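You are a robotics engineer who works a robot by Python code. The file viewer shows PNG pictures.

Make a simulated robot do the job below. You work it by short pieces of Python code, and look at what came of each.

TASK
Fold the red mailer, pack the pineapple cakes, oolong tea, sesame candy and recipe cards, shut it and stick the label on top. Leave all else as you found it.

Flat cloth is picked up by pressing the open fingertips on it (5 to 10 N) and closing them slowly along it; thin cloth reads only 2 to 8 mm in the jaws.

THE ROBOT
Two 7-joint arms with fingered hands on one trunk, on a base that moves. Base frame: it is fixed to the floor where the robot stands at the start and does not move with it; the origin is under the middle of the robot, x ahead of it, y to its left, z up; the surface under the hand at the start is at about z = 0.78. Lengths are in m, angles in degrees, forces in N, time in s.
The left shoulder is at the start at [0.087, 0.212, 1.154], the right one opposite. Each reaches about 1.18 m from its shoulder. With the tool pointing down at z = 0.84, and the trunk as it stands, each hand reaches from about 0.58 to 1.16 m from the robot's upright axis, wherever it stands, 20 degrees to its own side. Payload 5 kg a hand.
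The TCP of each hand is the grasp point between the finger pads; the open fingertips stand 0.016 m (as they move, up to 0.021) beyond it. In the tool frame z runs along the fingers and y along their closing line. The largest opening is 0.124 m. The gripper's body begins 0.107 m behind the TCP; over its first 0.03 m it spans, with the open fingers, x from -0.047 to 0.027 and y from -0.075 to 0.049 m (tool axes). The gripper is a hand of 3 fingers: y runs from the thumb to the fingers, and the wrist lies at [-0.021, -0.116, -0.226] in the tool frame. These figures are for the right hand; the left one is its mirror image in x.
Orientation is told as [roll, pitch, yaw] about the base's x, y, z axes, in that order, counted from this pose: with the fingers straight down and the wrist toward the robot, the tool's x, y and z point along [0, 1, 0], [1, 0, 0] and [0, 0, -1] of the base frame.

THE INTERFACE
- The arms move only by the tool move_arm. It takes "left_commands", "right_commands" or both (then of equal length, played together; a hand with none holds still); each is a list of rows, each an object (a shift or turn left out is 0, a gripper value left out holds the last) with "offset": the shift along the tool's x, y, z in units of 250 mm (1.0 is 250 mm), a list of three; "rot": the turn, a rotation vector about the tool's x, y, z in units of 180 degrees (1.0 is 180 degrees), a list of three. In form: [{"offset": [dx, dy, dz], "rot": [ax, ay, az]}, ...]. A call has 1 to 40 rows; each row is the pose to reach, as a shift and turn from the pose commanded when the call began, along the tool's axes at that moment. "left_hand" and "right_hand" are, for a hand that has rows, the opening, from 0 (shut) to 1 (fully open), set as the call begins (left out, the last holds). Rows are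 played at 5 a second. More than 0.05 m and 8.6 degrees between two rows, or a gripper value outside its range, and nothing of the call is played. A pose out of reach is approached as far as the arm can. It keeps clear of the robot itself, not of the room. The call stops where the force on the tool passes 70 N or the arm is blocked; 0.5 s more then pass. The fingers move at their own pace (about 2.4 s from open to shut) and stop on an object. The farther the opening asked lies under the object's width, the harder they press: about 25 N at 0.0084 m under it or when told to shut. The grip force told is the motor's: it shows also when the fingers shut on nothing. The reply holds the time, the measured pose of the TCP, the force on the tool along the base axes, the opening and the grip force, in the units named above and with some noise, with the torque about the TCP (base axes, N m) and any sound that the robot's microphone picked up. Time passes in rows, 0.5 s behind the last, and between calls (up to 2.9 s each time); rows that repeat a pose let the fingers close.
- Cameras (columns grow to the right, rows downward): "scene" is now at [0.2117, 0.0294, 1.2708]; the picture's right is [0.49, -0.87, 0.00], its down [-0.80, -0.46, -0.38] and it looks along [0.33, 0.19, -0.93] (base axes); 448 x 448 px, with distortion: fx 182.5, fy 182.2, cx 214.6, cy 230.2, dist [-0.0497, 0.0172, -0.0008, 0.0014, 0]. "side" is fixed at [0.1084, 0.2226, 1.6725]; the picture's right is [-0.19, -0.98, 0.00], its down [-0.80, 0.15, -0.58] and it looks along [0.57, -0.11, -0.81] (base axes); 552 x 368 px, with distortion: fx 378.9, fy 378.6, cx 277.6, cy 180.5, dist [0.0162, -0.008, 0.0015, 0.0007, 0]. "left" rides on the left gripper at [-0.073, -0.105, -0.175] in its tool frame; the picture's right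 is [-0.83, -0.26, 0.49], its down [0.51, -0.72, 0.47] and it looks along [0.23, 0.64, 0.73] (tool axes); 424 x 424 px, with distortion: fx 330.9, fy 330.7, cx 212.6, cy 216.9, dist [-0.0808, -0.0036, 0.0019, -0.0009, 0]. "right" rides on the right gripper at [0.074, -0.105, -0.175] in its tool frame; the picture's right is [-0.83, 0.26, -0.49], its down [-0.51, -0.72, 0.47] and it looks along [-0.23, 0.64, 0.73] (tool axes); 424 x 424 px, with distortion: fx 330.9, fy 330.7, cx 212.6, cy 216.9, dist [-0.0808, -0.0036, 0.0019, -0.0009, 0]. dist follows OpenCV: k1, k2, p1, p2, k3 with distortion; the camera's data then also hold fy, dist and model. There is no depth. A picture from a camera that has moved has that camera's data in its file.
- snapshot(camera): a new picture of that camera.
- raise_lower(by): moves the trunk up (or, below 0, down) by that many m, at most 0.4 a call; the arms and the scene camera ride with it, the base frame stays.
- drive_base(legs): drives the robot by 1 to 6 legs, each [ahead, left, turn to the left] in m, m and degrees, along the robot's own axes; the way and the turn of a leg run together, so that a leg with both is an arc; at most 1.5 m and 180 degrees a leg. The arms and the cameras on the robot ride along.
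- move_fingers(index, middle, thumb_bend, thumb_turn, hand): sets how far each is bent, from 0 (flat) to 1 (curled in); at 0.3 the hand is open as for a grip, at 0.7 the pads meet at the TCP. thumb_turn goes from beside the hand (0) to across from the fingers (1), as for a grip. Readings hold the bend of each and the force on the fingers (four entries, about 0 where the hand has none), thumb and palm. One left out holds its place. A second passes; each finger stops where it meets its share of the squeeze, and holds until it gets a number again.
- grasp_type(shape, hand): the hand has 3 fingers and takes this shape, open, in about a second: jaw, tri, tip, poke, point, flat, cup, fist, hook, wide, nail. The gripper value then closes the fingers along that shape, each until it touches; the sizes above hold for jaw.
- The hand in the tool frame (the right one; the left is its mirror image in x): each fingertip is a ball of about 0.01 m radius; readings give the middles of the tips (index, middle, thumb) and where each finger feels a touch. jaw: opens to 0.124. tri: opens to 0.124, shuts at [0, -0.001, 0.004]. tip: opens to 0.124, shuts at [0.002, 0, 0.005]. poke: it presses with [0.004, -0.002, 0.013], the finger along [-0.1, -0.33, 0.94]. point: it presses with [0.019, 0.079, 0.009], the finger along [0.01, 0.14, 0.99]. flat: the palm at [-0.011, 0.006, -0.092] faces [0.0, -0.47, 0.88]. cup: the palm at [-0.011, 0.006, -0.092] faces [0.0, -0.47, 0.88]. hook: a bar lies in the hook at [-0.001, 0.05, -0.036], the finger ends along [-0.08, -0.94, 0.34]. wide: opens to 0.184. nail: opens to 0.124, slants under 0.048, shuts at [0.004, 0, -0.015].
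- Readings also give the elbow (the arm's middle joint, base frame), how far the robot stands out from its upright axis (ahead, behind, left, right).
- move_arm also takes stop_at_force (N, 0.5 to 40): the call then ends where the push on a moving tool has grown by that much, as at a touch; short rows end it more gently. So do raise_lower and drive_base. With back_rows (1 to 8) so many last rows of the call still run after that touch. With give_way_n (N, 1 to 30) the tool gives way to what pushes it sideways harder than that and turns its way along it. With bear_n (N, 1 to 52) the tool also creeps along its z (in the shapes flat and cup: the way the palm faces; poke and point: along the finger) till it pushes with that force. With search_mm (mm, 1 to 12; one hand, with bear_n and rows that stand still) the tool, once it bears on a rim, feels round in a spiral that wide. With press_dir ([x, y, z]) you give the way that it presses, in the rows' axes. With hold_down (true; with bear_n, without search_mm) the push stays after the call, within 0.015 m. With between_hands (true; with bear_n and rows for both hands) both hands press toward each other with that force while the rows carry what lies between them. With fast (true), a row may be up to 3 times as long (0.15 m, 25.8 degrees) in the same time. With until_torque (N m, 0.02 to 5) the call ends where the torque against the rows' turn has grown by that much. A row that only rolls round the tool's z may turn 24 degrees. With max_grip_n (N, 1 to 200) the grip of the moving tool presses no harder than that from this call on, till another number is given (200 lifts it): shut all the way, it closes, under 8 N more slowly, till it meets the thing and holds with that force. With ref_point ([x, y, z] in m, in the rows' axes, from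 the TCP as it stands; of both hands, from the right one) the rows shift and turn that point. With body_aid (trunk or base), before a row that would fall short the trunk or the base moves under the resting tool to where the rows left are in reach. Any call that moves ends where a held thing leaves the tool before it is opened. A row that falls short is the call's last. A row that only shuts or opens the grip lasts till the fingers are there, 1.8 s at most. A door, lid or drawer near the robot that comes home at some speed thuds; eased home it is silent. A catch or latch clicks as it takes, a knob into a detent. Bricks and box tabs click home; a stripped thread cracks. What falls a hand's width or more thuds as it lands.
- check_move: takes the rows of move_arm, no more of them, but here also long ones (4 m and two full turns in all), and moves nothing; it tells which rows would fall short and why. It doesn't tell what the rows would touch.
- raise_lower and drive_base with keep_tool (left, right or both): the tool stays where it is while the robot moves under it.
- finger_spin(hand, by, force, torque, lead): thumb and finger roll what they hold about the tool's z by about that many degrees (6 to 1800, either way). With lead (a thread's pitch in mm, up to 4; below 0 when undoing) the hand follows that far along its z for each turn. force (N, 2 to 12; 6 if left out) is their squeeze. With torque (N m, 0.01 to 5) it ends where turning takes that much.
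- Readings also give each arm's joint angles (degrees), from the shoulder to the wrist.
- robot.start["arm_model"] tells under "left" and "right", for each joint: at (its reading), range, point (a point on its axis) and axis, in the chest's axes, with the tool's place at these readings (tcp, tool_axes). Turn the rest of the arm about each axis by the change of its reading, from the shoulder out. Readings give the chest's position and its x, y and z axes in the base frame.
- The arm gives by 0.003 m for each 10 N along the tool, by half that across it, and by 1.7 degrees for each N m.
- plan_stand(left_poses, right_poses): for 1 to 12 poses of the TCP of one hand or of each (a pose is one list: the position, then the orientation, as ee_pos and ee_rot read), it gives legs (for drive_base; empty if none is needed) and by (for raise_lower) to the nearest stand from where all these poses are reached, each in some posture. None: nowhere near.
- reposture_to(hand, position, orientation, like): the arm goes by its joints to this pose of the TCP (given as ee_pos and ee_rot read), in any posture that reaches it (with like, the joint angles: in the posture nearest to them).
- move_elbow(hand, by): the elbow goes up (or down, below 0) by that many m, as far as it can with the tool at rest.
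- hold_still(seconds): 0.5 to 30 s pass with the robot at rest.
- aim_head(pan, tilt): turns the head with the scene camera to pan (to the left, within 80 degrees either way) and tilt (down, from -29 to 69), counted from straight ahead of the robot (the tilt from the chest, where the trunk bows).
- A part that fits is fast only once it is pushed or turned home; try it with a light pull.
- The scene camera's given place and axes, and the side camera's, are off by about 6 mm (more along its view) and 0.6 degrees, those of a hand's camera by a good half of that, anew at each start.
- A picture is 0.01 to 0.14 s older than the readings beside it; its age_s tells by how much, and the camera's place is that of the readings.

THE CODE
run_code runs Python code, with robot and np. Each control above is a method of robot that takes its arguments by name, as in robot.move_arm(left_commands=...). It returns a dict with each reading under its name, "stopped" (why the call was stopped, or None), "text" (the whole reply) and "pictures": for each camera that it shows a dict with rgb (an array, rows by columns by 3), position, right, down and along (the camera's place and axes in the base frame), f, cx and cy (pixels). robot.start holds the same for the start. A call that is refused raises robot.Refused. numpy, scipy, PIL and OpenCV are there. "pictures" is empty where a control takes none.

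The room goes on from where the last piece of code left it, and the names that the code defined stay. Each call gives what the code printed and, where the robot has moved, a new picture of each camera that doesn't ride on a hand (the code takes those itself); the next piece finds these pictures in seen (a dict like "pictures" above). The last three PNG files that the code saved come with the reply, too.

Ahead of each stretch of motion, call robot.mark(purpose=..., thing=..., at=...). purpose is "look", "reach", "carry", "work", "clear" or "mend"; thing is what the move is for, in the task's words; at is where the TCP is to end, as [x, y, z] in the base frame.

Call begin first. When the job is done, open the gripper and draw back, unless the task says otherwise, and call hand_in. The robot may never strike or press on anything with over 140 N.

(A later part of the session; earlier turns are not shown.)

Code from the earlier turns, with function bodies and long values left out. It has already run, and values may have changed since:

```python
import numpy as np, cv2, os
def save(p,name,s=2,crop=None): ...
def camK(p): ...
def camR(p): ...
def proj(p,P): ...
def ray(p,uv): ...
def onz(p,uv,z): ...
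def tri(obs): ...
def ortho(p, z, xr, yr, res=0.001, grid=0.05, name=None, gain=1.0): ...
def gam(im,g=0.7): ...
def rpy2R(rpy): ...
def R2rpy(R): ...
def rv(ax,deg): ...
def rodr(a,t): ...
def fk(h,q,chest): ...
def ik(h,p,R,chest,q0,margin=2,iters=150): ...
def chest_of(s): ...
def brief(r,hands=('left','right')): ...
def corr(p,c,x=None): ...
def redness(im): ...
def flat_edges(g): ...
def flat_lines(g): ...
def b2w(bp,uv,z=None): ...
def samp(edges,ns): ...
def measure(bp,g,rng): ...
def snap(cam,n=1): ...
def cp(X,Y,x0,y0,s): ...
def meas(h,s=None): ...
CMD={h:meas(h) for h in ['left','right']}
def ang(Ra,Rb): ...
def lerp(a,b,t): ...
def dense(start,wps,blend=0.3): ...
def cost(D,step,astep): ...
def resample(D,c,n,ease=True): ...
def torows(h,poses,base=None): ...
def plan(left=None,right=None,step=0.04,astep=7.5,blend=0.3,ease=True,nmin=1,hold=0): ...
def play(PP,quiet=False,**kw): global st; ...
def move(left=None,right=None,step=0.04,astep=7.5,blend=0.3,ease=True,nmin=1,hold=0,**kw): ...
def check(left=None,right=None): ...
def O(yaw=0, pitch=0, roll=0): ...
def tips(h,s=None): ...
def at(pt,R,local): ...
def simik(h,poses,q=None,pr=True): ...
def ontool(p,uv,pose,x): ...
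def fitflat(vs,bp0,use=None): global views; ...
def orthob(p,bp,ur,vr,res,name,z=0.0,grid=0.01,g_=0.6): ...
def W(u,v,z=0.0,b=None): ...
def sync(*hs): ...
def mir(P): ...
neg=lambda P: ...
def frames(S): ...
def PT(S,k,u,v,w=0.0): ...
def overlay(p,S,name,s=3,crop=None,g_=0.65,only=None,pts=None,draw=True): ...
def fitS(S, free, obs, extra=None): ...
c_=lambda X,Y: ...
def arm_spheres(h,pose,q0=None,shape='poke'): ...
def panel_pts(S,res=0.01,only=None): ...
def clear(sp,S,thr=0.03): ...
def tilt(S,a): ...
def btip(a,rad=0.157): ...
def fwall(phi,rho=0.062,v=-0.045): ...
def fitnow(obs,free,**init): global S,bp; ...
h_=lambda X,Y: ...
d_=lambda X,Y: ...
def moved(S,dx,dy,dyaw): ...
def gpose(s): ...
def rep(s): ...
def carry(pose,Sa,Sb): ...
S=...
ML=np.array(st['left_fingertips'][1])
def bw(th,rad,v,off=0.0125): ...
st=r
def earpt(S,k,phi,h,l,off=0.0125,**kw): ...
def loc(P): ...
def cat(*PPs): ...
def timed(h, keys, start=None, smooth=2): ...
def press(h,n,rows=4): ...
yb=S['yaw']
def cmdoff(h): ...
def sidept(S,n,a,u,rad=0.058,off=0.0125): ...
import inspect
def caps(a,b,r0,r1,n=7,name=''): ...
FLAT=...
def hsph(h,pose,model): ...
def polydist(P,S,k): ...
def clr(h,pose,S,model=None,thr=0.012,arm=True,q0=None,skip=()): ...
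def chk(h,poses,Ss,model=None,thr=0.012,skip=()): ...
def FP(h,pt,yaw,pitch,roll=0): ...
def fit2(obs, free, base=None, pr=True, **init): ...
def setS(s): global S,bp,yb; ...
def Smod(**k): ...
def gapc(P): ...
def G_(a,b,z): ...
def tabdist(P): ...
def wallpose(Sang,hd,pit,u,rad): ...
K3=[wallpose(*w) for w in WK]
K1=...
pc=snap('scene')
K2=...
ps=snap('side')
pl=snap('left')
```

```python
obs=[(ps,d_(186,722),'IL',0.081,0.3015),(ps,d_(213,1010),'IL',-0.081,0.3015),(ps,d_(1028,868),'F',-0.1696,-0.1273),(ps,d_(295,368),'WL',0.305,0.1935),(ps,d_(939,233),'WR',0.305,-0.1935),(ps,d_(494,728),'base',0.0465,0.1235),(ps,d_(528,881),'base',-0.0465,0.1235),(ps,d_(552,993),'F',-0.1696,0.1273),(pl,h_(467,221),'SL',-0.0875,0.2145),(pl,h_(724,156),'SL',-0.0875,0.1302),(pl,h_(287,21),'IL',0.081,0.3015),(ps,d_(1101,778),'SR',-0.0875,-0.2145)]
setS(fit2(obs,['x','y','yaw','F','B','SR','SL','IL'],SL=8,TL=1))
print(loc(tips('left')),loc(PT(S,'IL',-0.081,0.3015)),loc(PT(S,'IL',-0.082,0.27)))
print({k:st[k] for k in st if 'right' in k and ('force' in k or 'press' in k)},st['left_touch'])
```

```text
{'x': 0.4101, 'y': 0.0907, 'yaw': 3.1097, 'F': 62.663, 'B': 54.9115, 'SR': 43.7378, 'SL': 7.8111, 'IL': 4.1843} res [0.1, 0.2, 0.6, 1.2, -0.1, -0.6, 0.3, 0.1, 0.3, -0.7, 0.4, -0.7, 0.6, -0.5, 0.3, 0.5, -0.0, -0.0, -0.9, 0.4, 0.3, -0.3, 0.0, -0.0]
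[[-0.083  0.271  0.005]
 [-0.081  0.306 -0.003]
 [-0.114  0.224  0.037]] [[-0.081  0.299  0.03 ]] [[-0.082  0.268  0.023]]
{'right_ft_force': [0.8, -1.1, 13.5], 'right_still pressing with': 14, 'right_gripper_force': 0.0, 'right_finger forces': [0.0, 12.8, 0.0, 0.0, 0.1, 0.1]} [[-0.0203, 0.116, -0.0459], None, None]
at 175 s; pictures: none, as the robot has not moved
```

```python
FL2=caps((-0.0153,0.1312,-0.0234),(-0.0155,0.04,-0.088),0.0105,0.013,30,'mid')+caps((0.0162,0.1186,-0.03),(0.016,0.035,-0.09),0.0105,0.013,30,'idx')
FL2+=[(n+'b',c+np.array([0,0.587,-0.81])*0.0035,r) for n,c,r in FL2 if n not in('mid0','mid1','idx0','idx1')]
WK=[(14,16,0,-0.074,0.077),(22,5,5,-0.067,0.071),(32,-15,8,-0.057,0.064),(45,-40,9,-0.042,0.059),(60,-62,9,-0.026,0.056),(78,-79,8,-0.010,0.055),(100,-88,8,0.0,0.055)]
K3=[wallpose(*w) for w in WK]
print([round(float(k[2]),4) for k in K3],[np.round(loc(k[0][0]+k[0][1]@ML),3).tolist() for k in K3])
chk('left',[k[0] for k in K3],[k[1] for k in K3],thr=0.02)
```

```text
[0.0395, 0.04, 0.0375, 0.0285, 0.0165, 0.0125, 0.0125] [[[-0.074, 0.305, 0.008]], [[-0.067, 0.297, 0.032]], [[-0.057, 0.281, 0.061]], [[-0.042, 0.252, 0.098]], [[-0.026, 0.207, 0.13]], [[-0.01, 0.155, 0.146]], [[0.0, 0.093, 0.143]]]
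0 [0.201 0.333 0.766] [-10  16 -16 134 -17 -77  41]  {'green': ('mid4', 0.0078), 'IL': ('idx1', 0.004), 'grey': ('idx0', 0.0125)}
1 [0.202 0.35  0.779] [-13  24 -15 136 -11 -68  37]  {'green': ('mid3', 0.0152), 'IL': ('idx1', 0.0035)}
2 [0.211 0.379 0.802] [-13  41 -11 136   8 -54  29]  {'IL': ('idx1', 0.0042)}
3 [0.245 0.403 0.837] [ -3  65 -18 131  39 -36  13]  {'IL': ('idx0', 0.0017)}
4 [0.295 0.395 0.868] [ 23  70 -35 123  78 -37 -27]  {'IL': ('idx0', 0.0008)}
5 [0.346 0.363 0.887] [ 37  59 -39 113  90 -56 -47]  {'IL': ('mid0', 0.0007)}
6 [0.378 0.308 0.884] [ 45  50 -43 107  90 -64 -52]  {'IL': ('mid0', 0.0005)}
at 175 s; pictures: none, as the robot has not moved
```

```python
play({'left':timed('left',list(zip([3,6,10,15],[k[0] for k in K3[:4]])))})
ps=snap('side'); pl=snap('left')
overlay(ps,K3[3][1],'a.png',s=4,crop=(130,100,460,368))
overlay(pl,K3[3][1],'b.png',s=2)
```

```text
t 178.1 stopped: None
left pos [0.2456, 0.4016, 0.838] rot [0.0, -9.0, -36.5] F [1.1, 1.1, -0.7] T [0.07, 0.13, 0.1] gap 0.1191 gf 0.1 ff [1.0, 0.0, 0.0, 0.0, 0.0, 0.1] 
   q [-3.0, 65.3, -17.4, 131.6, 38.2, -36.0, 13.2] elbow [-0.1895, 0.7892, 1.13]
  >> left joints allow a turn about the tool's z of: [210.0, -110.0]
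at 178 s; pictures: scene, side, a.png, b.png
```

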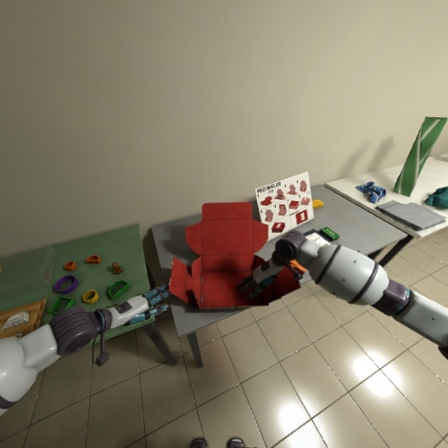

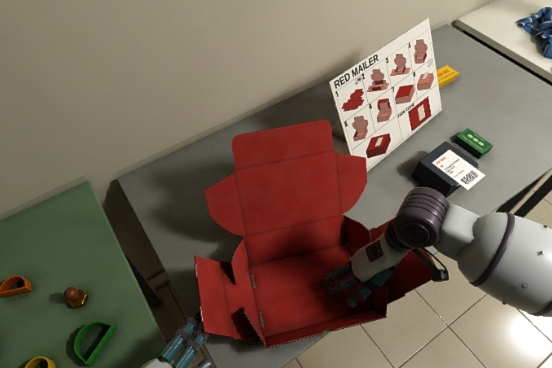

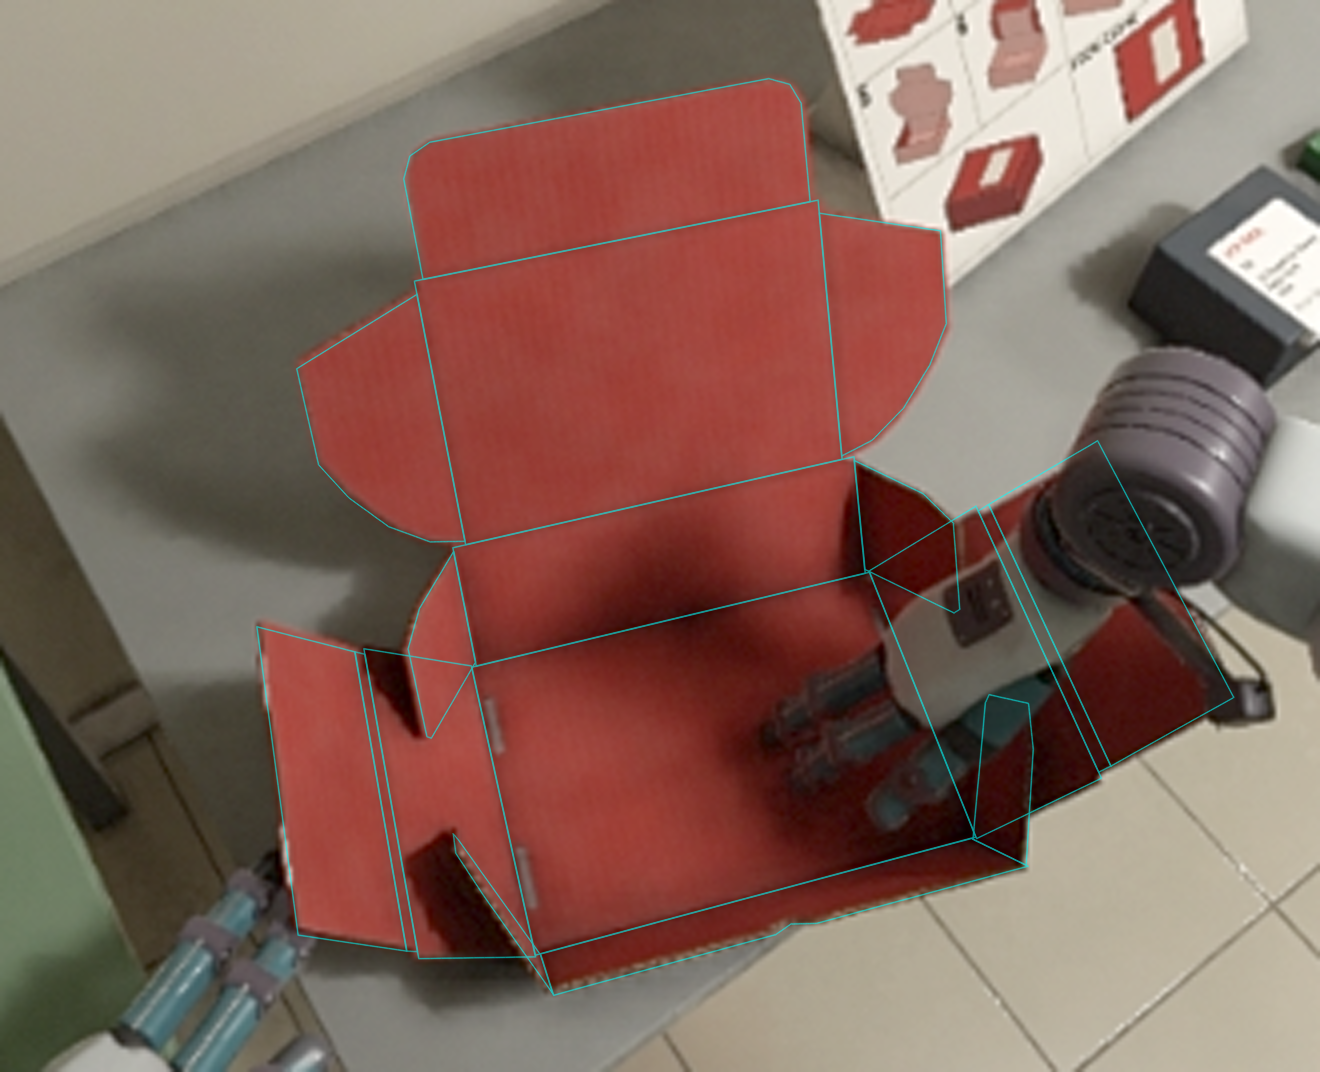

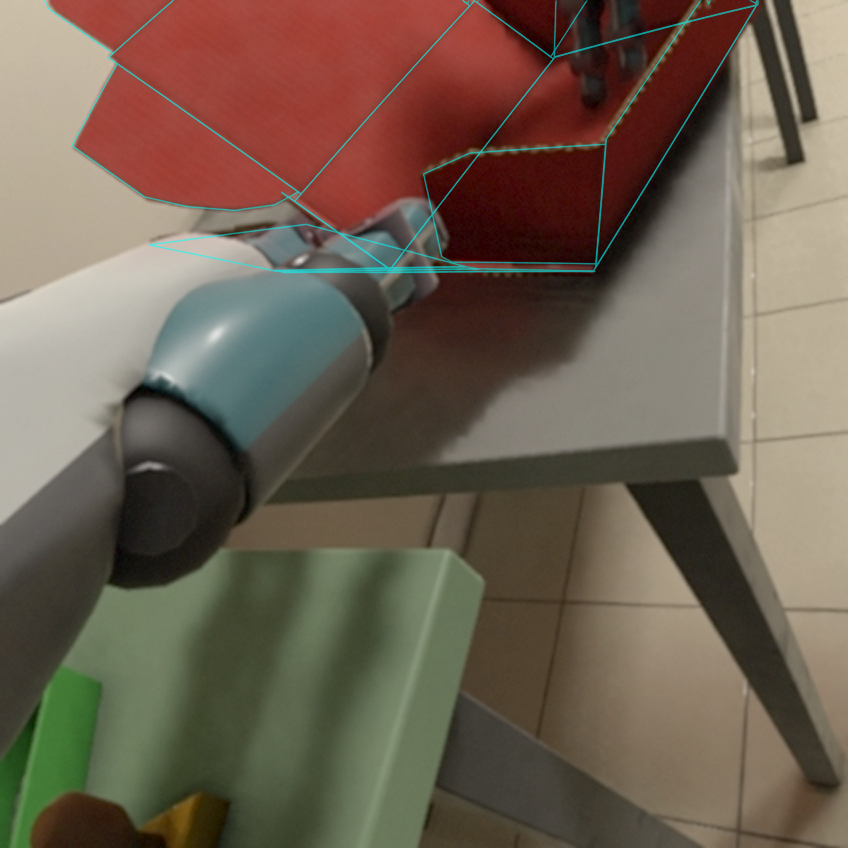

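```python
play({'left':timed('left',list(zip([5,10,15],[k[0] for k in K3[4:]])))})
ps=snap('side'); pl=snap('left')
Sx=dict(K3[-1][1]); Sx.update(eFL=112,eBL=112)
overlay(ps,Sx,'a.png',s=4,crop=(130,100,460,368))
overlay(pl,Sx,'b.png',s=2)
```

```text
t 181.7 stopped: None
left pos [0.3785, 0.3085, 0.8852] rot [0.5, -8.4, -84.5] F [-0.3, 2.0, -0.5] T [-0.1, -0.03, 0.01] gap 0.0002 gf 0.0 ff [0.1, 1.4, 0.0, 0.1, 0.0, 0.0] 
   q [43.7, 49.8, -41.2, 107.5, 89.6, -64.2, -51.9] elbow [0.024, 0.7147, 1.0708]
  >> left joints allow a turn about the tool's z of: [150.0, -180.0]
at 182 s; pictures: scene, side, a.png, b.png
```

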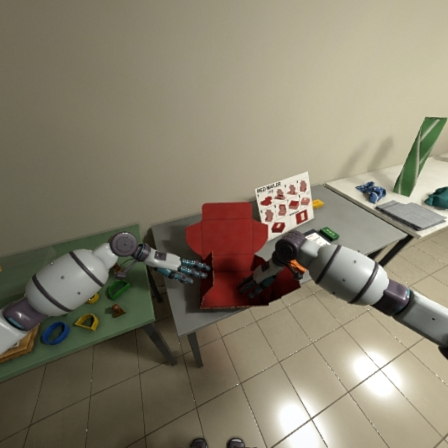

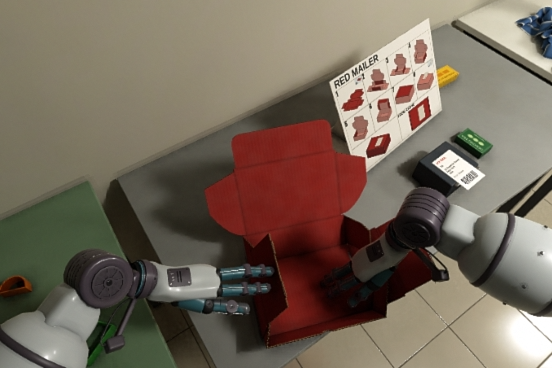

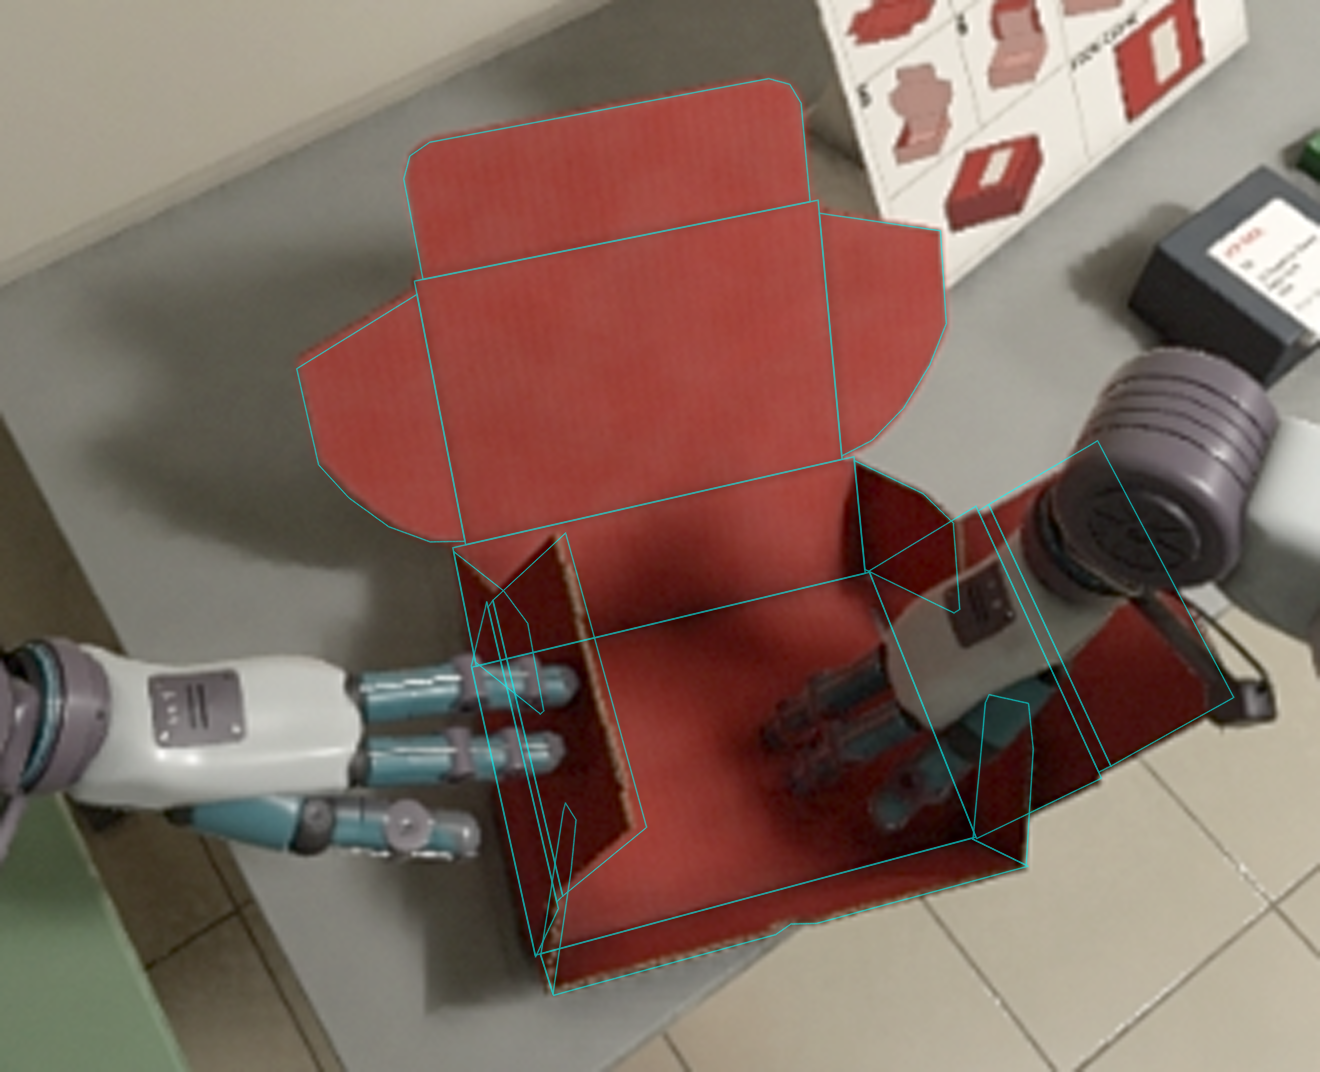

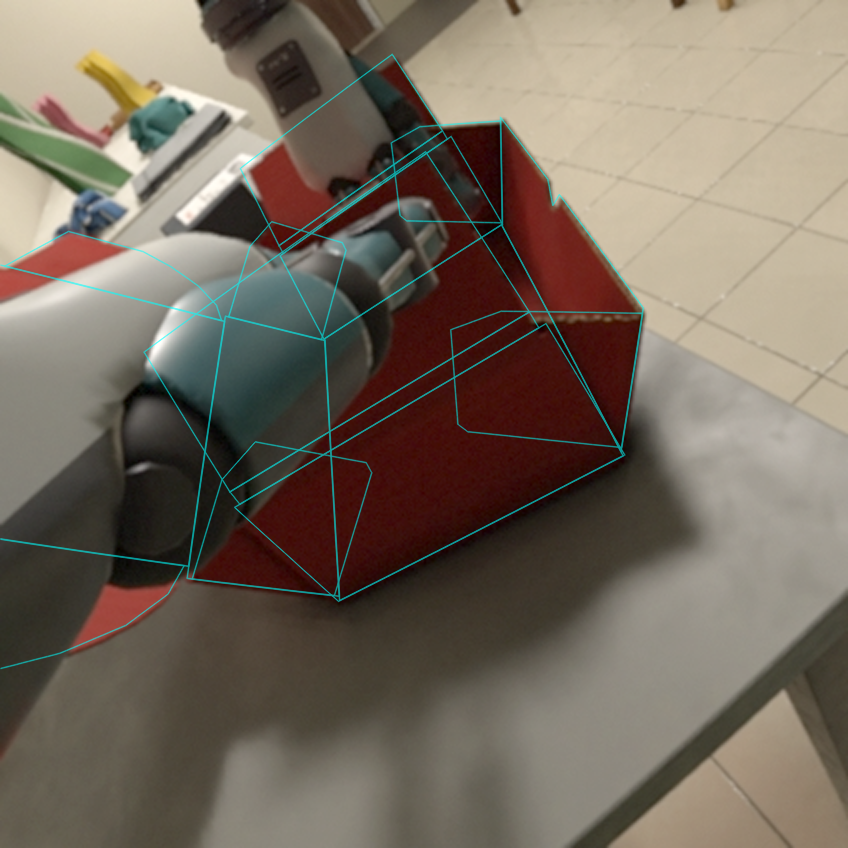

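```python
E=[FP('left',sidept(S,'L',(80,10,6),-0.005,0.055),yb-80,8),
   FP('left',sidept(S,'L',(62,6,3),-0.005,0.055,0.016),yb-64,6,),
   FP('left',sidept(S,'L',(46,3,1),0.0,0.05,0.03),yb-45,2),
   FP('left',W(0.02,0.275,0.085),yb-32,0)]
Sr=Smod(SL=44,TL=2,IL=1,eFL=68,eBL=66)
chk('left',E,[Smod(SL=80,TL=10,IL=6),Smod(SL=62,TL=6,IL=3),Sr,Sr],thr=0.025)
```

```text
0 [0.353 0.361 0.888] [ 37  58 -37 112  90 -58 -47]  {'IL': ('mid0', 0.0007)}
1 [0.318 0.4   0.874] [ 28  66 -35 120  79 -45 -29]  {'IL': ('idx0', 0.0008)}
2 [0.289 0.414 0.84 ] [ 18  67 -32 126  52 -43   4]  {'IL': ('th0', -0.002)}
3 [0.293 0.416 0.843] [ 15  64 -28 128  40 -52  22]  {'IL': ('th0', -0.0096)}
at 182 s; pictures: none, as the robot has not moved
```

```python
E=[FP('left',sidept(S,'L',(80,10,6),0.0,0.055),yb-83,8),
   FP('left',sidept(S,'L',(62,6,3),0.005,0.055,0.015),yb-75,6,),
   FP('left',sidept(S,'L',(46,3,1),0.012,0.05,0.024),yb-64,4),
   FP('left',W(0.03,0.268,0.082),yb-54,2)]
chk('left',E,[Smod(SL=80,TL=10,IL=6),Smod(SL=62,TL=6,IL=3),Sr,Sr],thr=0.025)
robot.mark(purpose='reach',thing='front and back walls of the red mailer',at=list(map(float,W(0,0.1,0.03))))
play({'left':timed('left',list(zip([4,8,11,14],E)))})
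st=robot.move_fingers(index=0.0,middle=0.0,thumb_bend=0.0,thumb_turn=1.0,hand='left')
print(st['left_fingertips'],st['left_bend'],st['left_shape'],st['left_finger forces'],st.get('right_still pressing with'))
ps=snap('side'); pl=snap('left'); pc=snap('scene')
overlay(ps,Sr,'a.png',s=4,crop=(60,130,390,368))
overlay(pl,Sr,'b.png',s=2)
overlay(pc,Sr,'c.png',s=6,crop=(90,220,250,380))
```

```text
0 [0.364 0.363 0.888] [ 39  56 -38 110  92 -61 -52]  {'IL': ('mid0', 0.0007)}
1 [0.349 0.412 0.874] [ 34  62 -36 112  90 -55 -47]  {'IL': ('mid0', 0.0034)}
2 [0.332 0.44  0.839] [ 27  66 -35 114  83 -46 -36]  {'IL': ('idx0', 0.0013)}
3 [0.331 0.451 0.836] [ 25  67 -35 116  72 -43 -20]  {'IL': ('th0', 0.018)}
t 185.2 stopped: None
left pos [0.3323, 0.4527, 0.8375] rot [0.2, -2.3, -50.6] F [-0.1, -0.4, -0.3] T [0.01, -0.04, -0.01] gap 0.0002 gf 0.0 ff [0.0, 0.0, 0.0, 0.1, 0.0, 0.0] 
   q [25.1, 67.7, -34.8, 116.1, 71.9, -42.3, -19.7] elbow [-0.0941, 0.7968, 1.1522]
  >> left joints allow a turn about the tool's z of: [180.0, -120.0]
[[-0.0169, 0.1194, -0.0309], [0.0147, 0.1299, -0.0249], [-0.1077, 0.0106, -0.0517]] [0.0, 0.01, 0.33, 0.23] fingers [0.1, 0.0, 0.0, 0.1, 0.0, 0.0] 14
at 186 s; pictures: scene, side, a.png, b.png, c.png
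```

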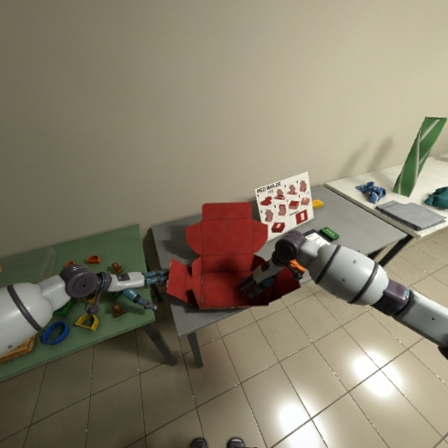

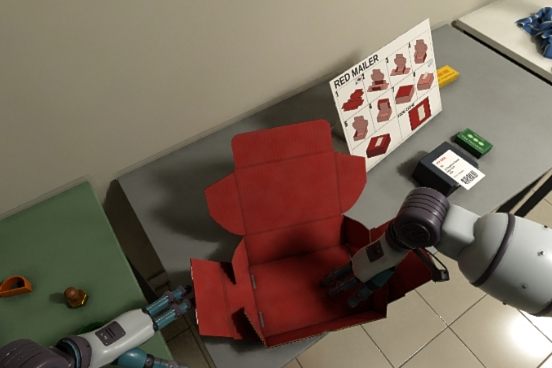

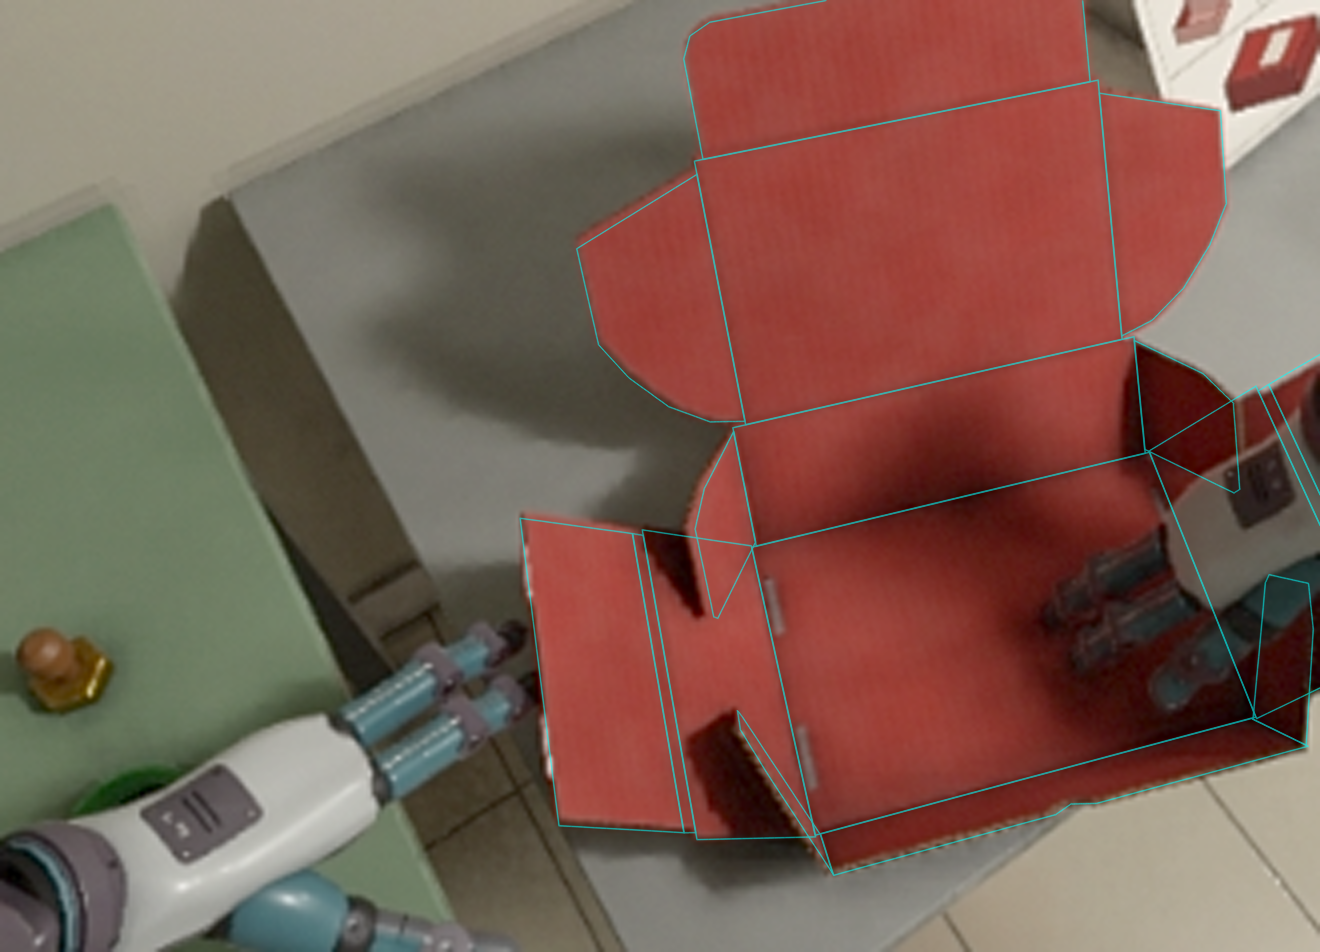

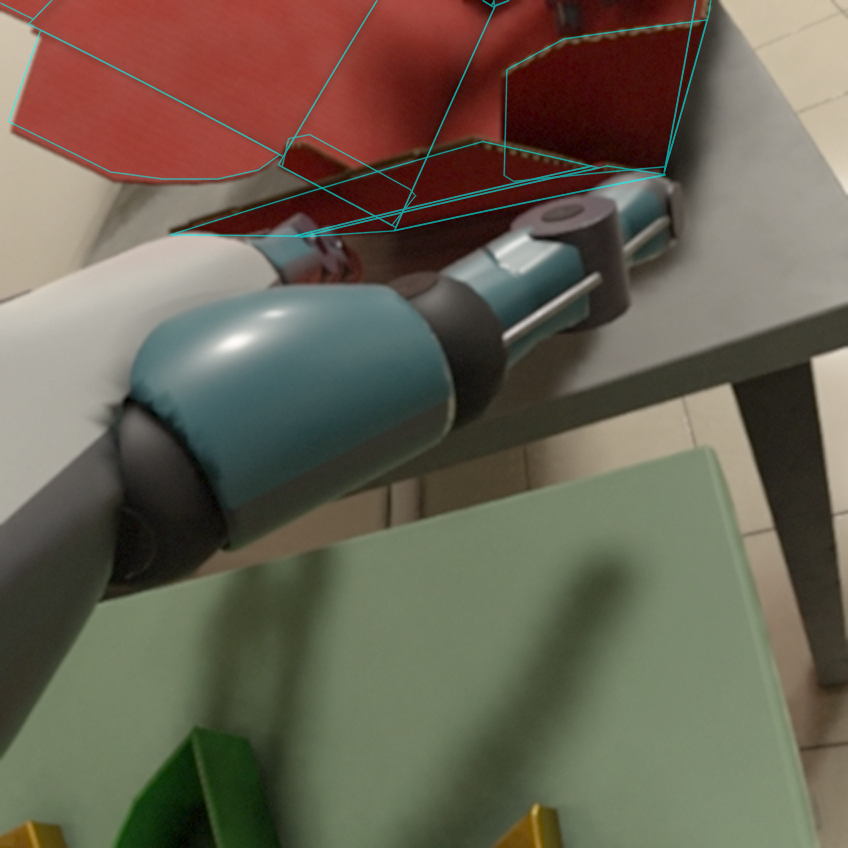

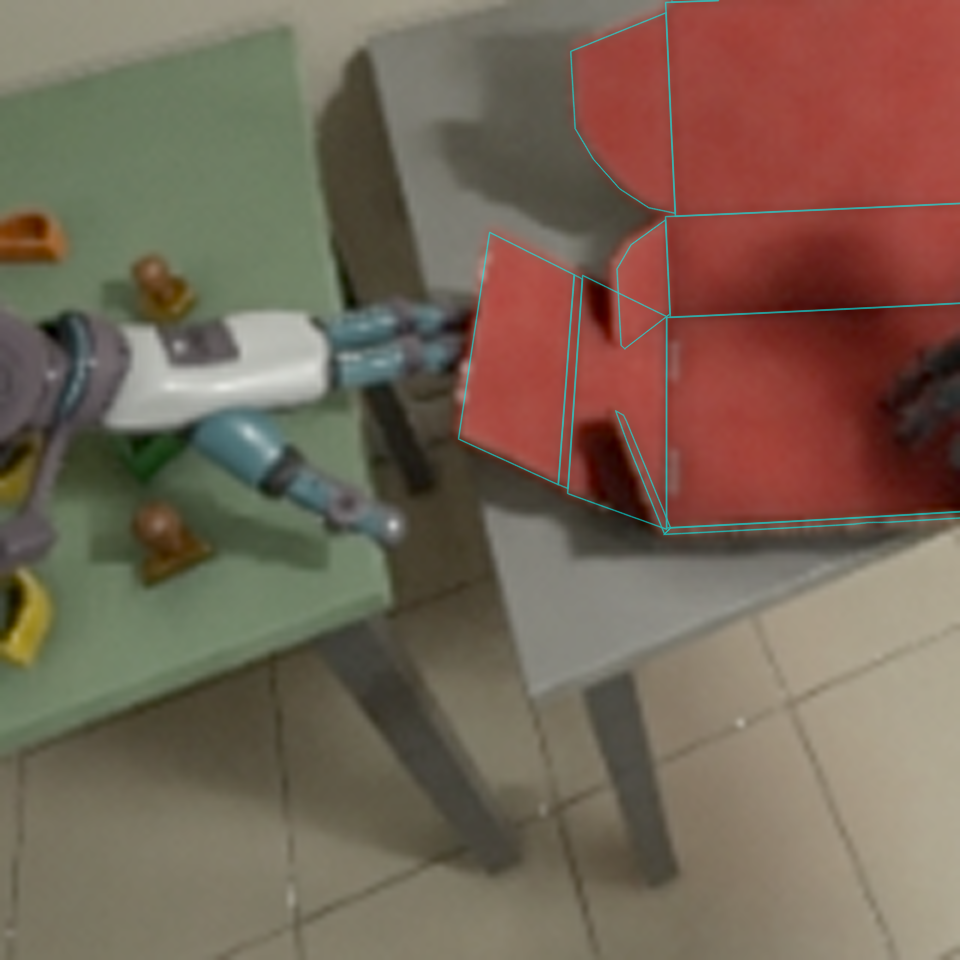

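```python
r=robot.snapshot(camera='scene')
print(r['text'][:1500])
pc=snap('scene'); pl=snap('left')
overlay(pc,Sr,'c.png',s=6,crop=(70,220,250,380))
overlay(pl,Sr,'b.png',s=2)
```

```text
taken
at 186 s; pictures: c.png, b.png
```

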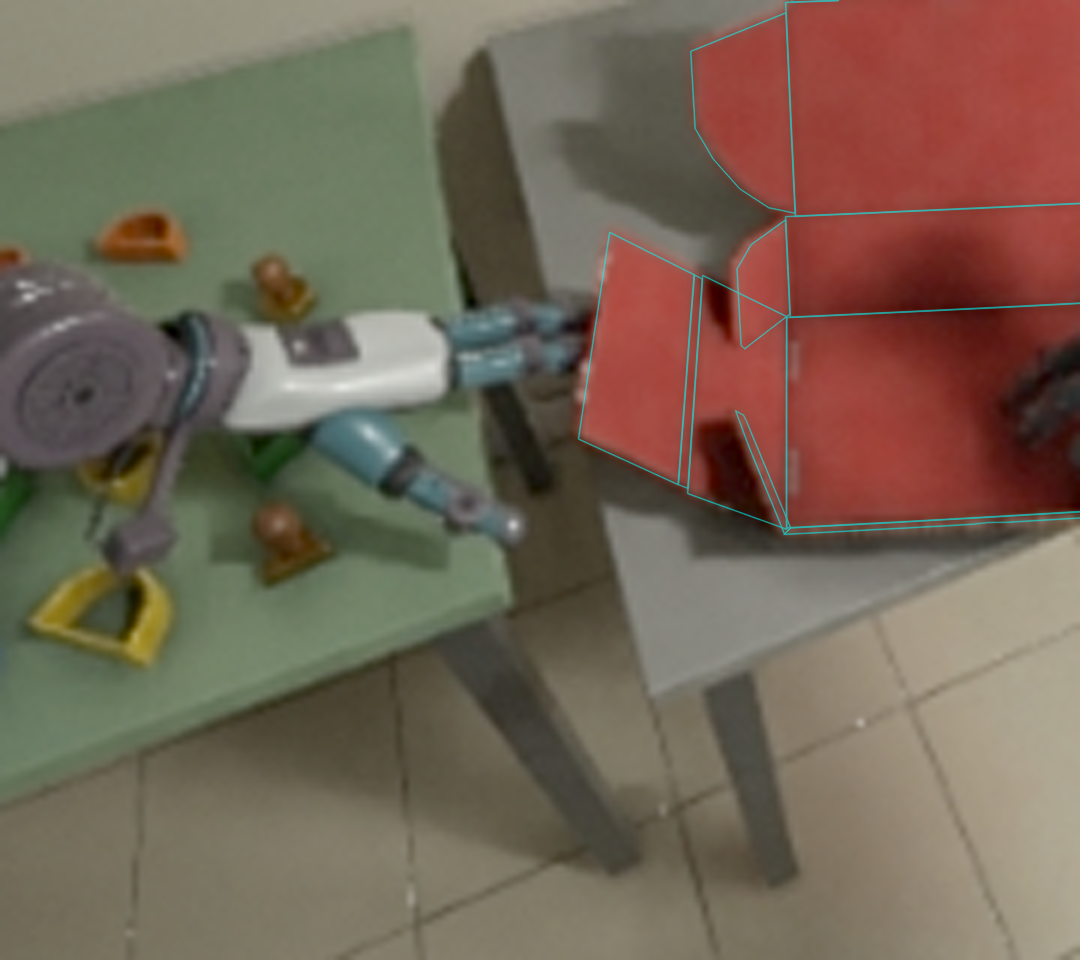

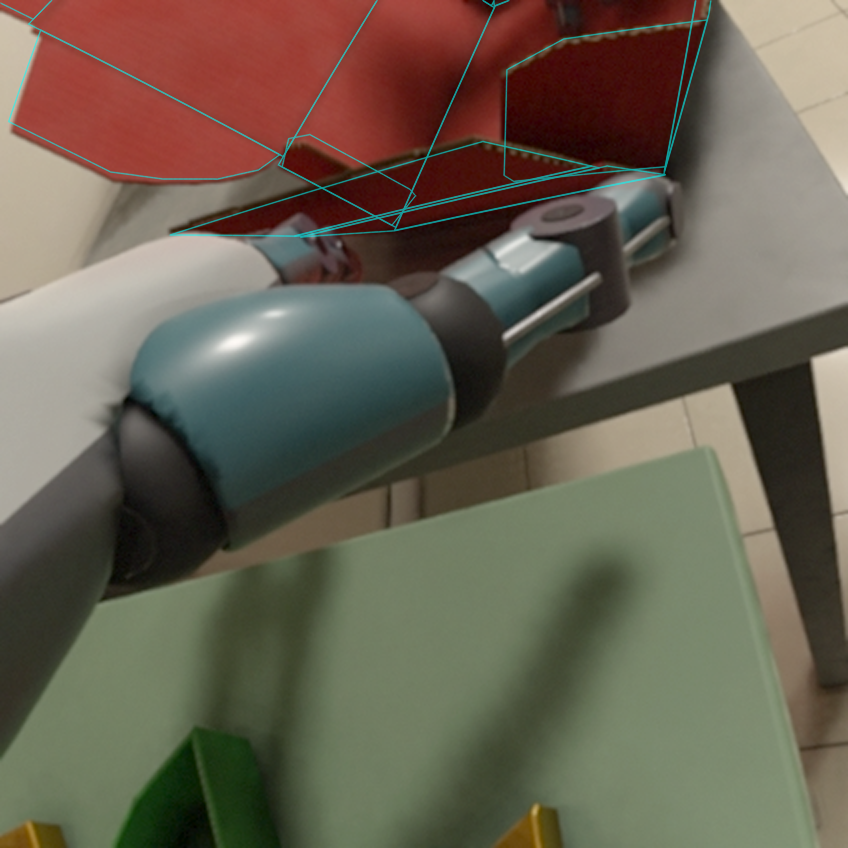

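```python
def SP(al,psi=0,ro=0):
    a=np.radians(al)
    z=np.array([0,-np.cos(a),-np.sin(a)]); y=np.array([1.0,0,0]); x=np.cross(y,z)
    R=np.column_stack([x,y,z])
    cz,sz=np.cos(np.radians(yb+psi)),np.sin(np.radians(yb+psi))
    cr,sr=np.cos(np.radians(ro)),np.sin(np.radians(ro))
    return np.array([[cz,-sz,0],[sz,cz,0],[0,0,1]])@np.array([[cr,0,-sr],[0,1,0],[sr,0,cr]])@R
P1=(np.array([0.345,0.425,0.852]),SP(72,-32))
print(R2rpy(P1[1]),ang(CMD['left'][1],P1[1]))
FO=[x for x in FLAT if not x[0].startswith('th')]
def thumbm(tip,root=(0.005,-0.04,-0.125)): return caps(tip,root,0.011,0.02,9,'th')
for tip in [(0.108,0.01,-0.052),(0.125,-0.04,-0.08),(0.09,-0.09,-0.055),(0,-0.128,-0.022),(0,-0.072,0.002)]:
    print(tip); chk('left',[CMD['left'],lerp(CMD['left'],P1,0.5),P1],Sr,FO+thumbm(tip),thr=0.02)
```

```text
[-1.80000000e+01  1.27222187e-14 -2.88903247e+01] 28.179775317553084
(0.108, 0.01, -0.052)
0 [0.331 0.451 0.836] [ 25  67 -35 116  72 -43 -20]  {}
1 [0.338 0.438 0.844] [ 25  66 -33 115  73 -44  -7]  {'IL': ('idx0', 0.0144)}
2 [0.345 0.425 0.852] [ 25  64 -32 114  73 -45   6]  {'IL': ('idx0', 0.0157)}
(0.125, -0.04, -0.08)
0 [0.331 0.451 0.836] [ 25  67 -35 116  72 -43 -20]  {}
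1 [0.338 0.438 0.844] [ 25  66 -33 115  73 -44  -7]  {'IL': ('idx0', 0.0144)}
2 [0.345 0.425 0.852] [ 25  64 -32 114  73 -45   6]  {'IL': ('idx0', 0.0157)}
(0.09, -0.09, -0.055)
0 [0.331 0.451 0.836] [ 25  67 -35 116  72 -43 -20]  {}
1 [0.338 0.438 0.844] [ 25  66 -33 115  73 -44  -7]  {'IL': ('idx0', 0.0144)}
2 [0.345 0.425 0.852] [ 25  64 -32 114  73 -45   6]  {'IL': ('idx0', 0.0157)}
(0, -0.128, -0.022)
0 [0.331 0.451 0.836] [ 25  67 -35 116  72 -43 -20]  {'green': ('th0', 0.0195), 'stamp2': ('th1', -0.0072)}
1 [0.338 0.438 0.844] [ 25  66 -33 115  73 -44  -7]  {'IL': ('idx0', 0.0144), 'stamp2': ('th0', -0.0029)}
2 [0.345 0.425 0.852] [ 25  64 -32 114  73 -45   6]  {'IL': ('idx0', 0.0157), 'stamp2': ('th0', 0.0162)}
(0, -0.072, 0.002)
0 [0.331 0.451 0.836] [ 25  67 -35 116  72 -43 -20]  {'green': ('th0', -0.0026), 'stamp2': ('th1', -0.0192)}
1 [0.338 0.438 0.844] [ 25  66 -33 115  73 -44  -7]  {'IL': ('idx0', 0.0144), 'green': ('th0', 0.0057), 'stamp2': ('th0', -0.0007)}
2 [0.345 0.425 0.852] [ 25  64 -32 114  73 -45   6]  {'IL': ('idx0', 0.0157), 'green': ('th0', 0.0161)}
at 186 s; pictures: none, as the robot has not moved
```

```python
P1=(np.array([0.35,0.405,0.858]),SP(68,-22))
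for tip in [(0.108,0.01,-0.052),(0.09,-0.09,-0.055),(0,-0.128,-0.022)]:
    print(tip); chk('left',[lerp(CMD['left'],P1,0.5),P1],Sr,FO+thumbm(tip),thr=0.02)
play({'left':[lerp(CMD['left'],P1,f) for f in (0.18,0.38,0.57,0.73,0.86,0.95,1.0)]})
print(st['left_fingertips'],st['left_bend'],st['left_shape'],st['left_finger forces'],st.get('right_still pressing with'))
ps=snap('side'); pl=snap('left'); pc=snap('scene')
overlay(pl,Sr,'b.png',s=2)
overlay(pc,Sr,'c.png',s=6,crop=(70,220,250,380))
```

```text
(0.108, 0.01, -0.052)
0 [0.341 0.428 0.847] [ 24  65 -32 116  69 -43   0]  {'IL': ('idx0', 0.0098)}
1 [0.35  0.405 0.858] [ 22  62 -29 117  65 -44  21]  {'IL': ('idx0', 0.0115)}
(0.09, -0.09, -0.055)
0 [0.341 0.428 0.847] [ 24  65 -32 116  69 -43   0]  {'IL': ('idx0', 0.0098)}
1 [0.35  0.405 0.858] [ 22  62 -29 117  65 -44  21]  {'IL': ('idx0', 0.0115)}
(0, -0.128, -0.022)
0 [0.341 0.428 0.847] [ 24  65 -32 116  69 -43   0]  {'IL': ('idx0', 0.0098), 'stamp2': ('th0', 0.0053)}
1 [0.35  0.405 0.858] [ 22  62 -29 117  65 -44  21]  {'IL': ('idx0', 0.0115)}
t 188.5 stopped: None
left pos [0.3502, 0.4051, 0.8586] rot [-22.0, -0.3, -18.5] F [0.0, -0.6, 0.5] T [-0.02, -0.04, 0.0] gap 0.2049 gf 0.1 ff [0.1, 0.0, 0.0, 0.1, 0.0, 0.0] 
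   q [21.9, 62.2, -28.6, 116.8, 64.6, -44.2, 21.5] elbow [-0.0938, 0.7776, 1.1118]
  >> left joints allow a turn about the tool's z of: [190.0, -140.0]
[[-0.0169, 0.1194, -0.0309], [0.0147, 0.1299, -0.0249], [-0.0582, -0.0969, -0.0212]] [0.0, 0.01, 0.04, 0.68] fingers [0.1, 0.0, 0.0, 0.1, 0.0, 0.0] 14
at 188 s; pictures: scene, side, b.png, c.png
```

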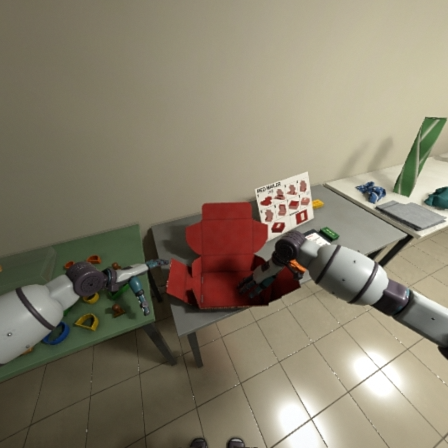

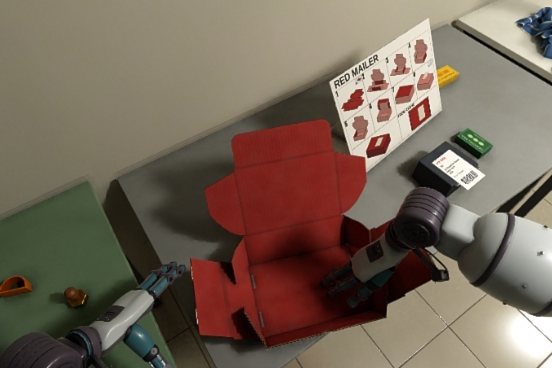

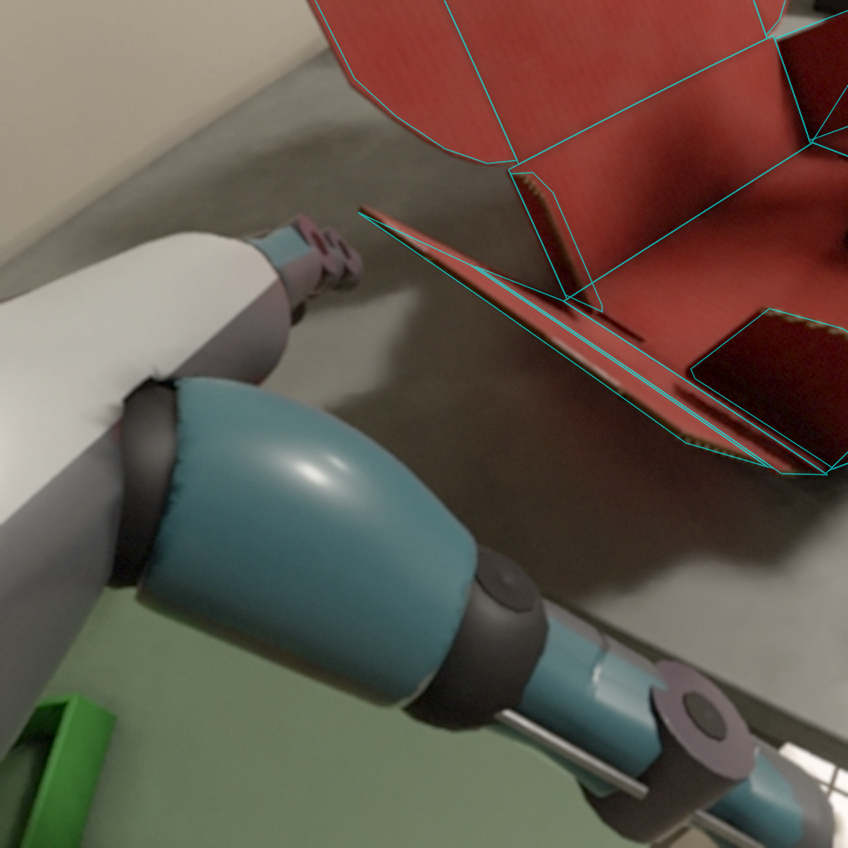

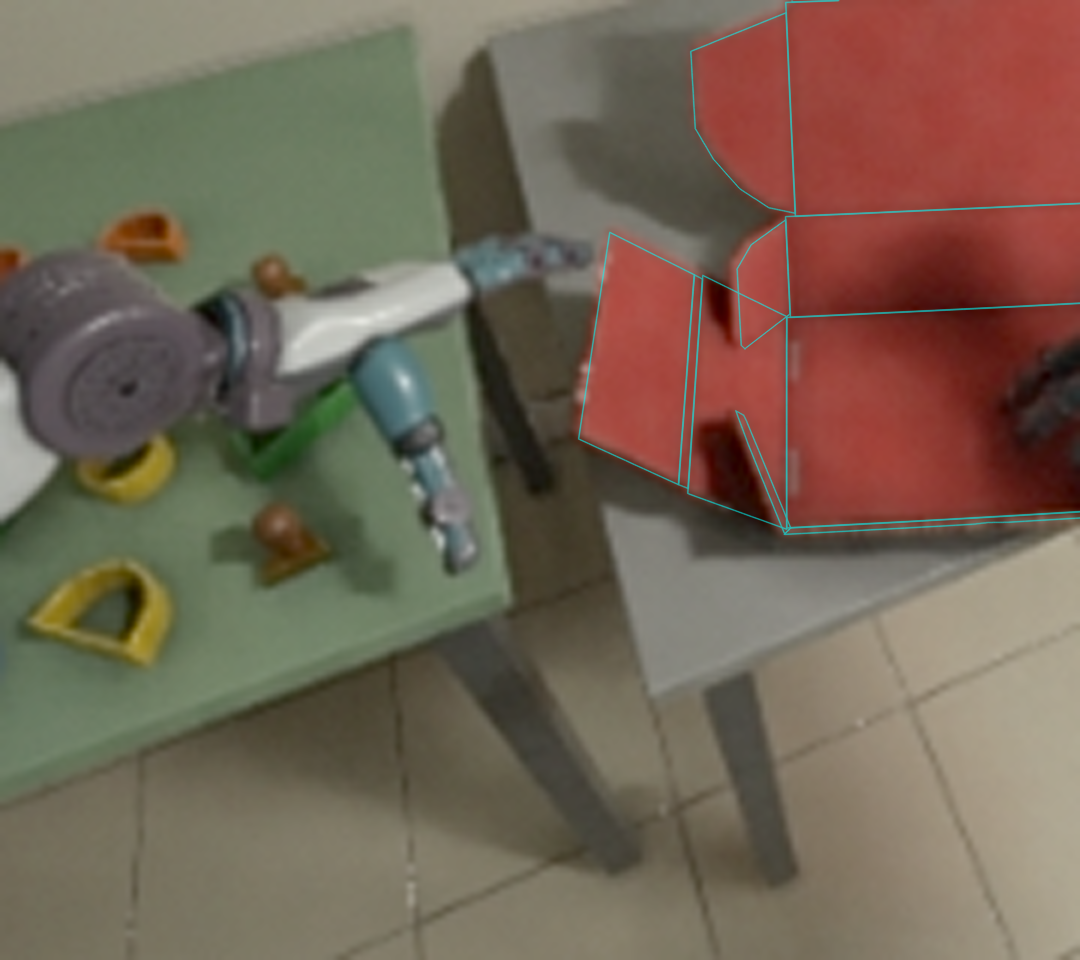

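```python
TH=thumbm((0,-0.11,-0.012))
OPEN=FO+TH
P2=(W(0.0,0.255,0.062),SP(50,-15))
P3=(W(0.022,0.195,0.028),SP(38,-11))
Q=[lerp(CMD['left'],P2,0.5),P2,lerp(P2,P3,0.5),P3]
chk('left',Q,Sr,OPEN,thr=0.03)
chk('left',Q[:2],Sr,FO+thumbm((0.04,-0.104,-0.017)),thr=0.03)
print([(n,np.round(loc(c),3).tolist()) for n,c,r in hsph('left',P3,OPEN) if n in('mid0','idx0','th0','palm','wrist','cam')])
print(check(left=Q))
```

```text
0 [0.373 0.375 0.851] [ 23  57 -29 112  70 -43  21]  {'IL': ('idx1', 0.0016), 'green': ('th0', 0.027)}
1 [0.396 0.345 0.844] [ 25  52 -29 107  76 -40  20]  {'IL': ('idx3', -0.0025), 'green': ('th0', 0.0291)}
2 [0.409 0.316 0.828] [ 25  48 -30 104  79 -38  19]  {'IL': ('idx5', -0.0028)}
3 [0.422 0.287 0.81 ] [ 24  43 -30  99  83 -36  16]  {'grey': ('mid0', 0.0228), 'IL': ('idx5', -0.0019), 'WL': ('idx0', 0.0292), 'SL': ('idx3', 0.0222), 'TL': ('idx3', 0.0193), 'ring': ('wrist', 0.0068), 'stamp2': ('ball', 0.0187)}
0 [0.373 0.375 0.851] [ 23  57 -29 112  70 -43  21]  {'IL': ('idx1', 0.0016)}
1 [0.396 0.345 0.844] [ 25  52 -29 107  76 -40  20]  {'IL': ('idx3', -0.0025)}
[('mid0', [[0.156, 0.197, 0.03]]), ('idx0', [[0.141, 0.186, 0.059]]), ('palm', [[0.049, 0.283, 0.093]]), ('cam', [[-0.063, 0.306, 0.194]]), ('wrist', [[-0.055, 0.405, 0.151]]), ('th0', [[-0.084, 0.225, 0.035]])]
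left : every row is in reach
left fingertips at the last pose, as now bent (base frame): [[0.543, 0.286, 0.843], [0.556, 0.298, 0.815], [0.324, 0.281, 0.871]]
None
at 188 s; pictures: scene, side
```

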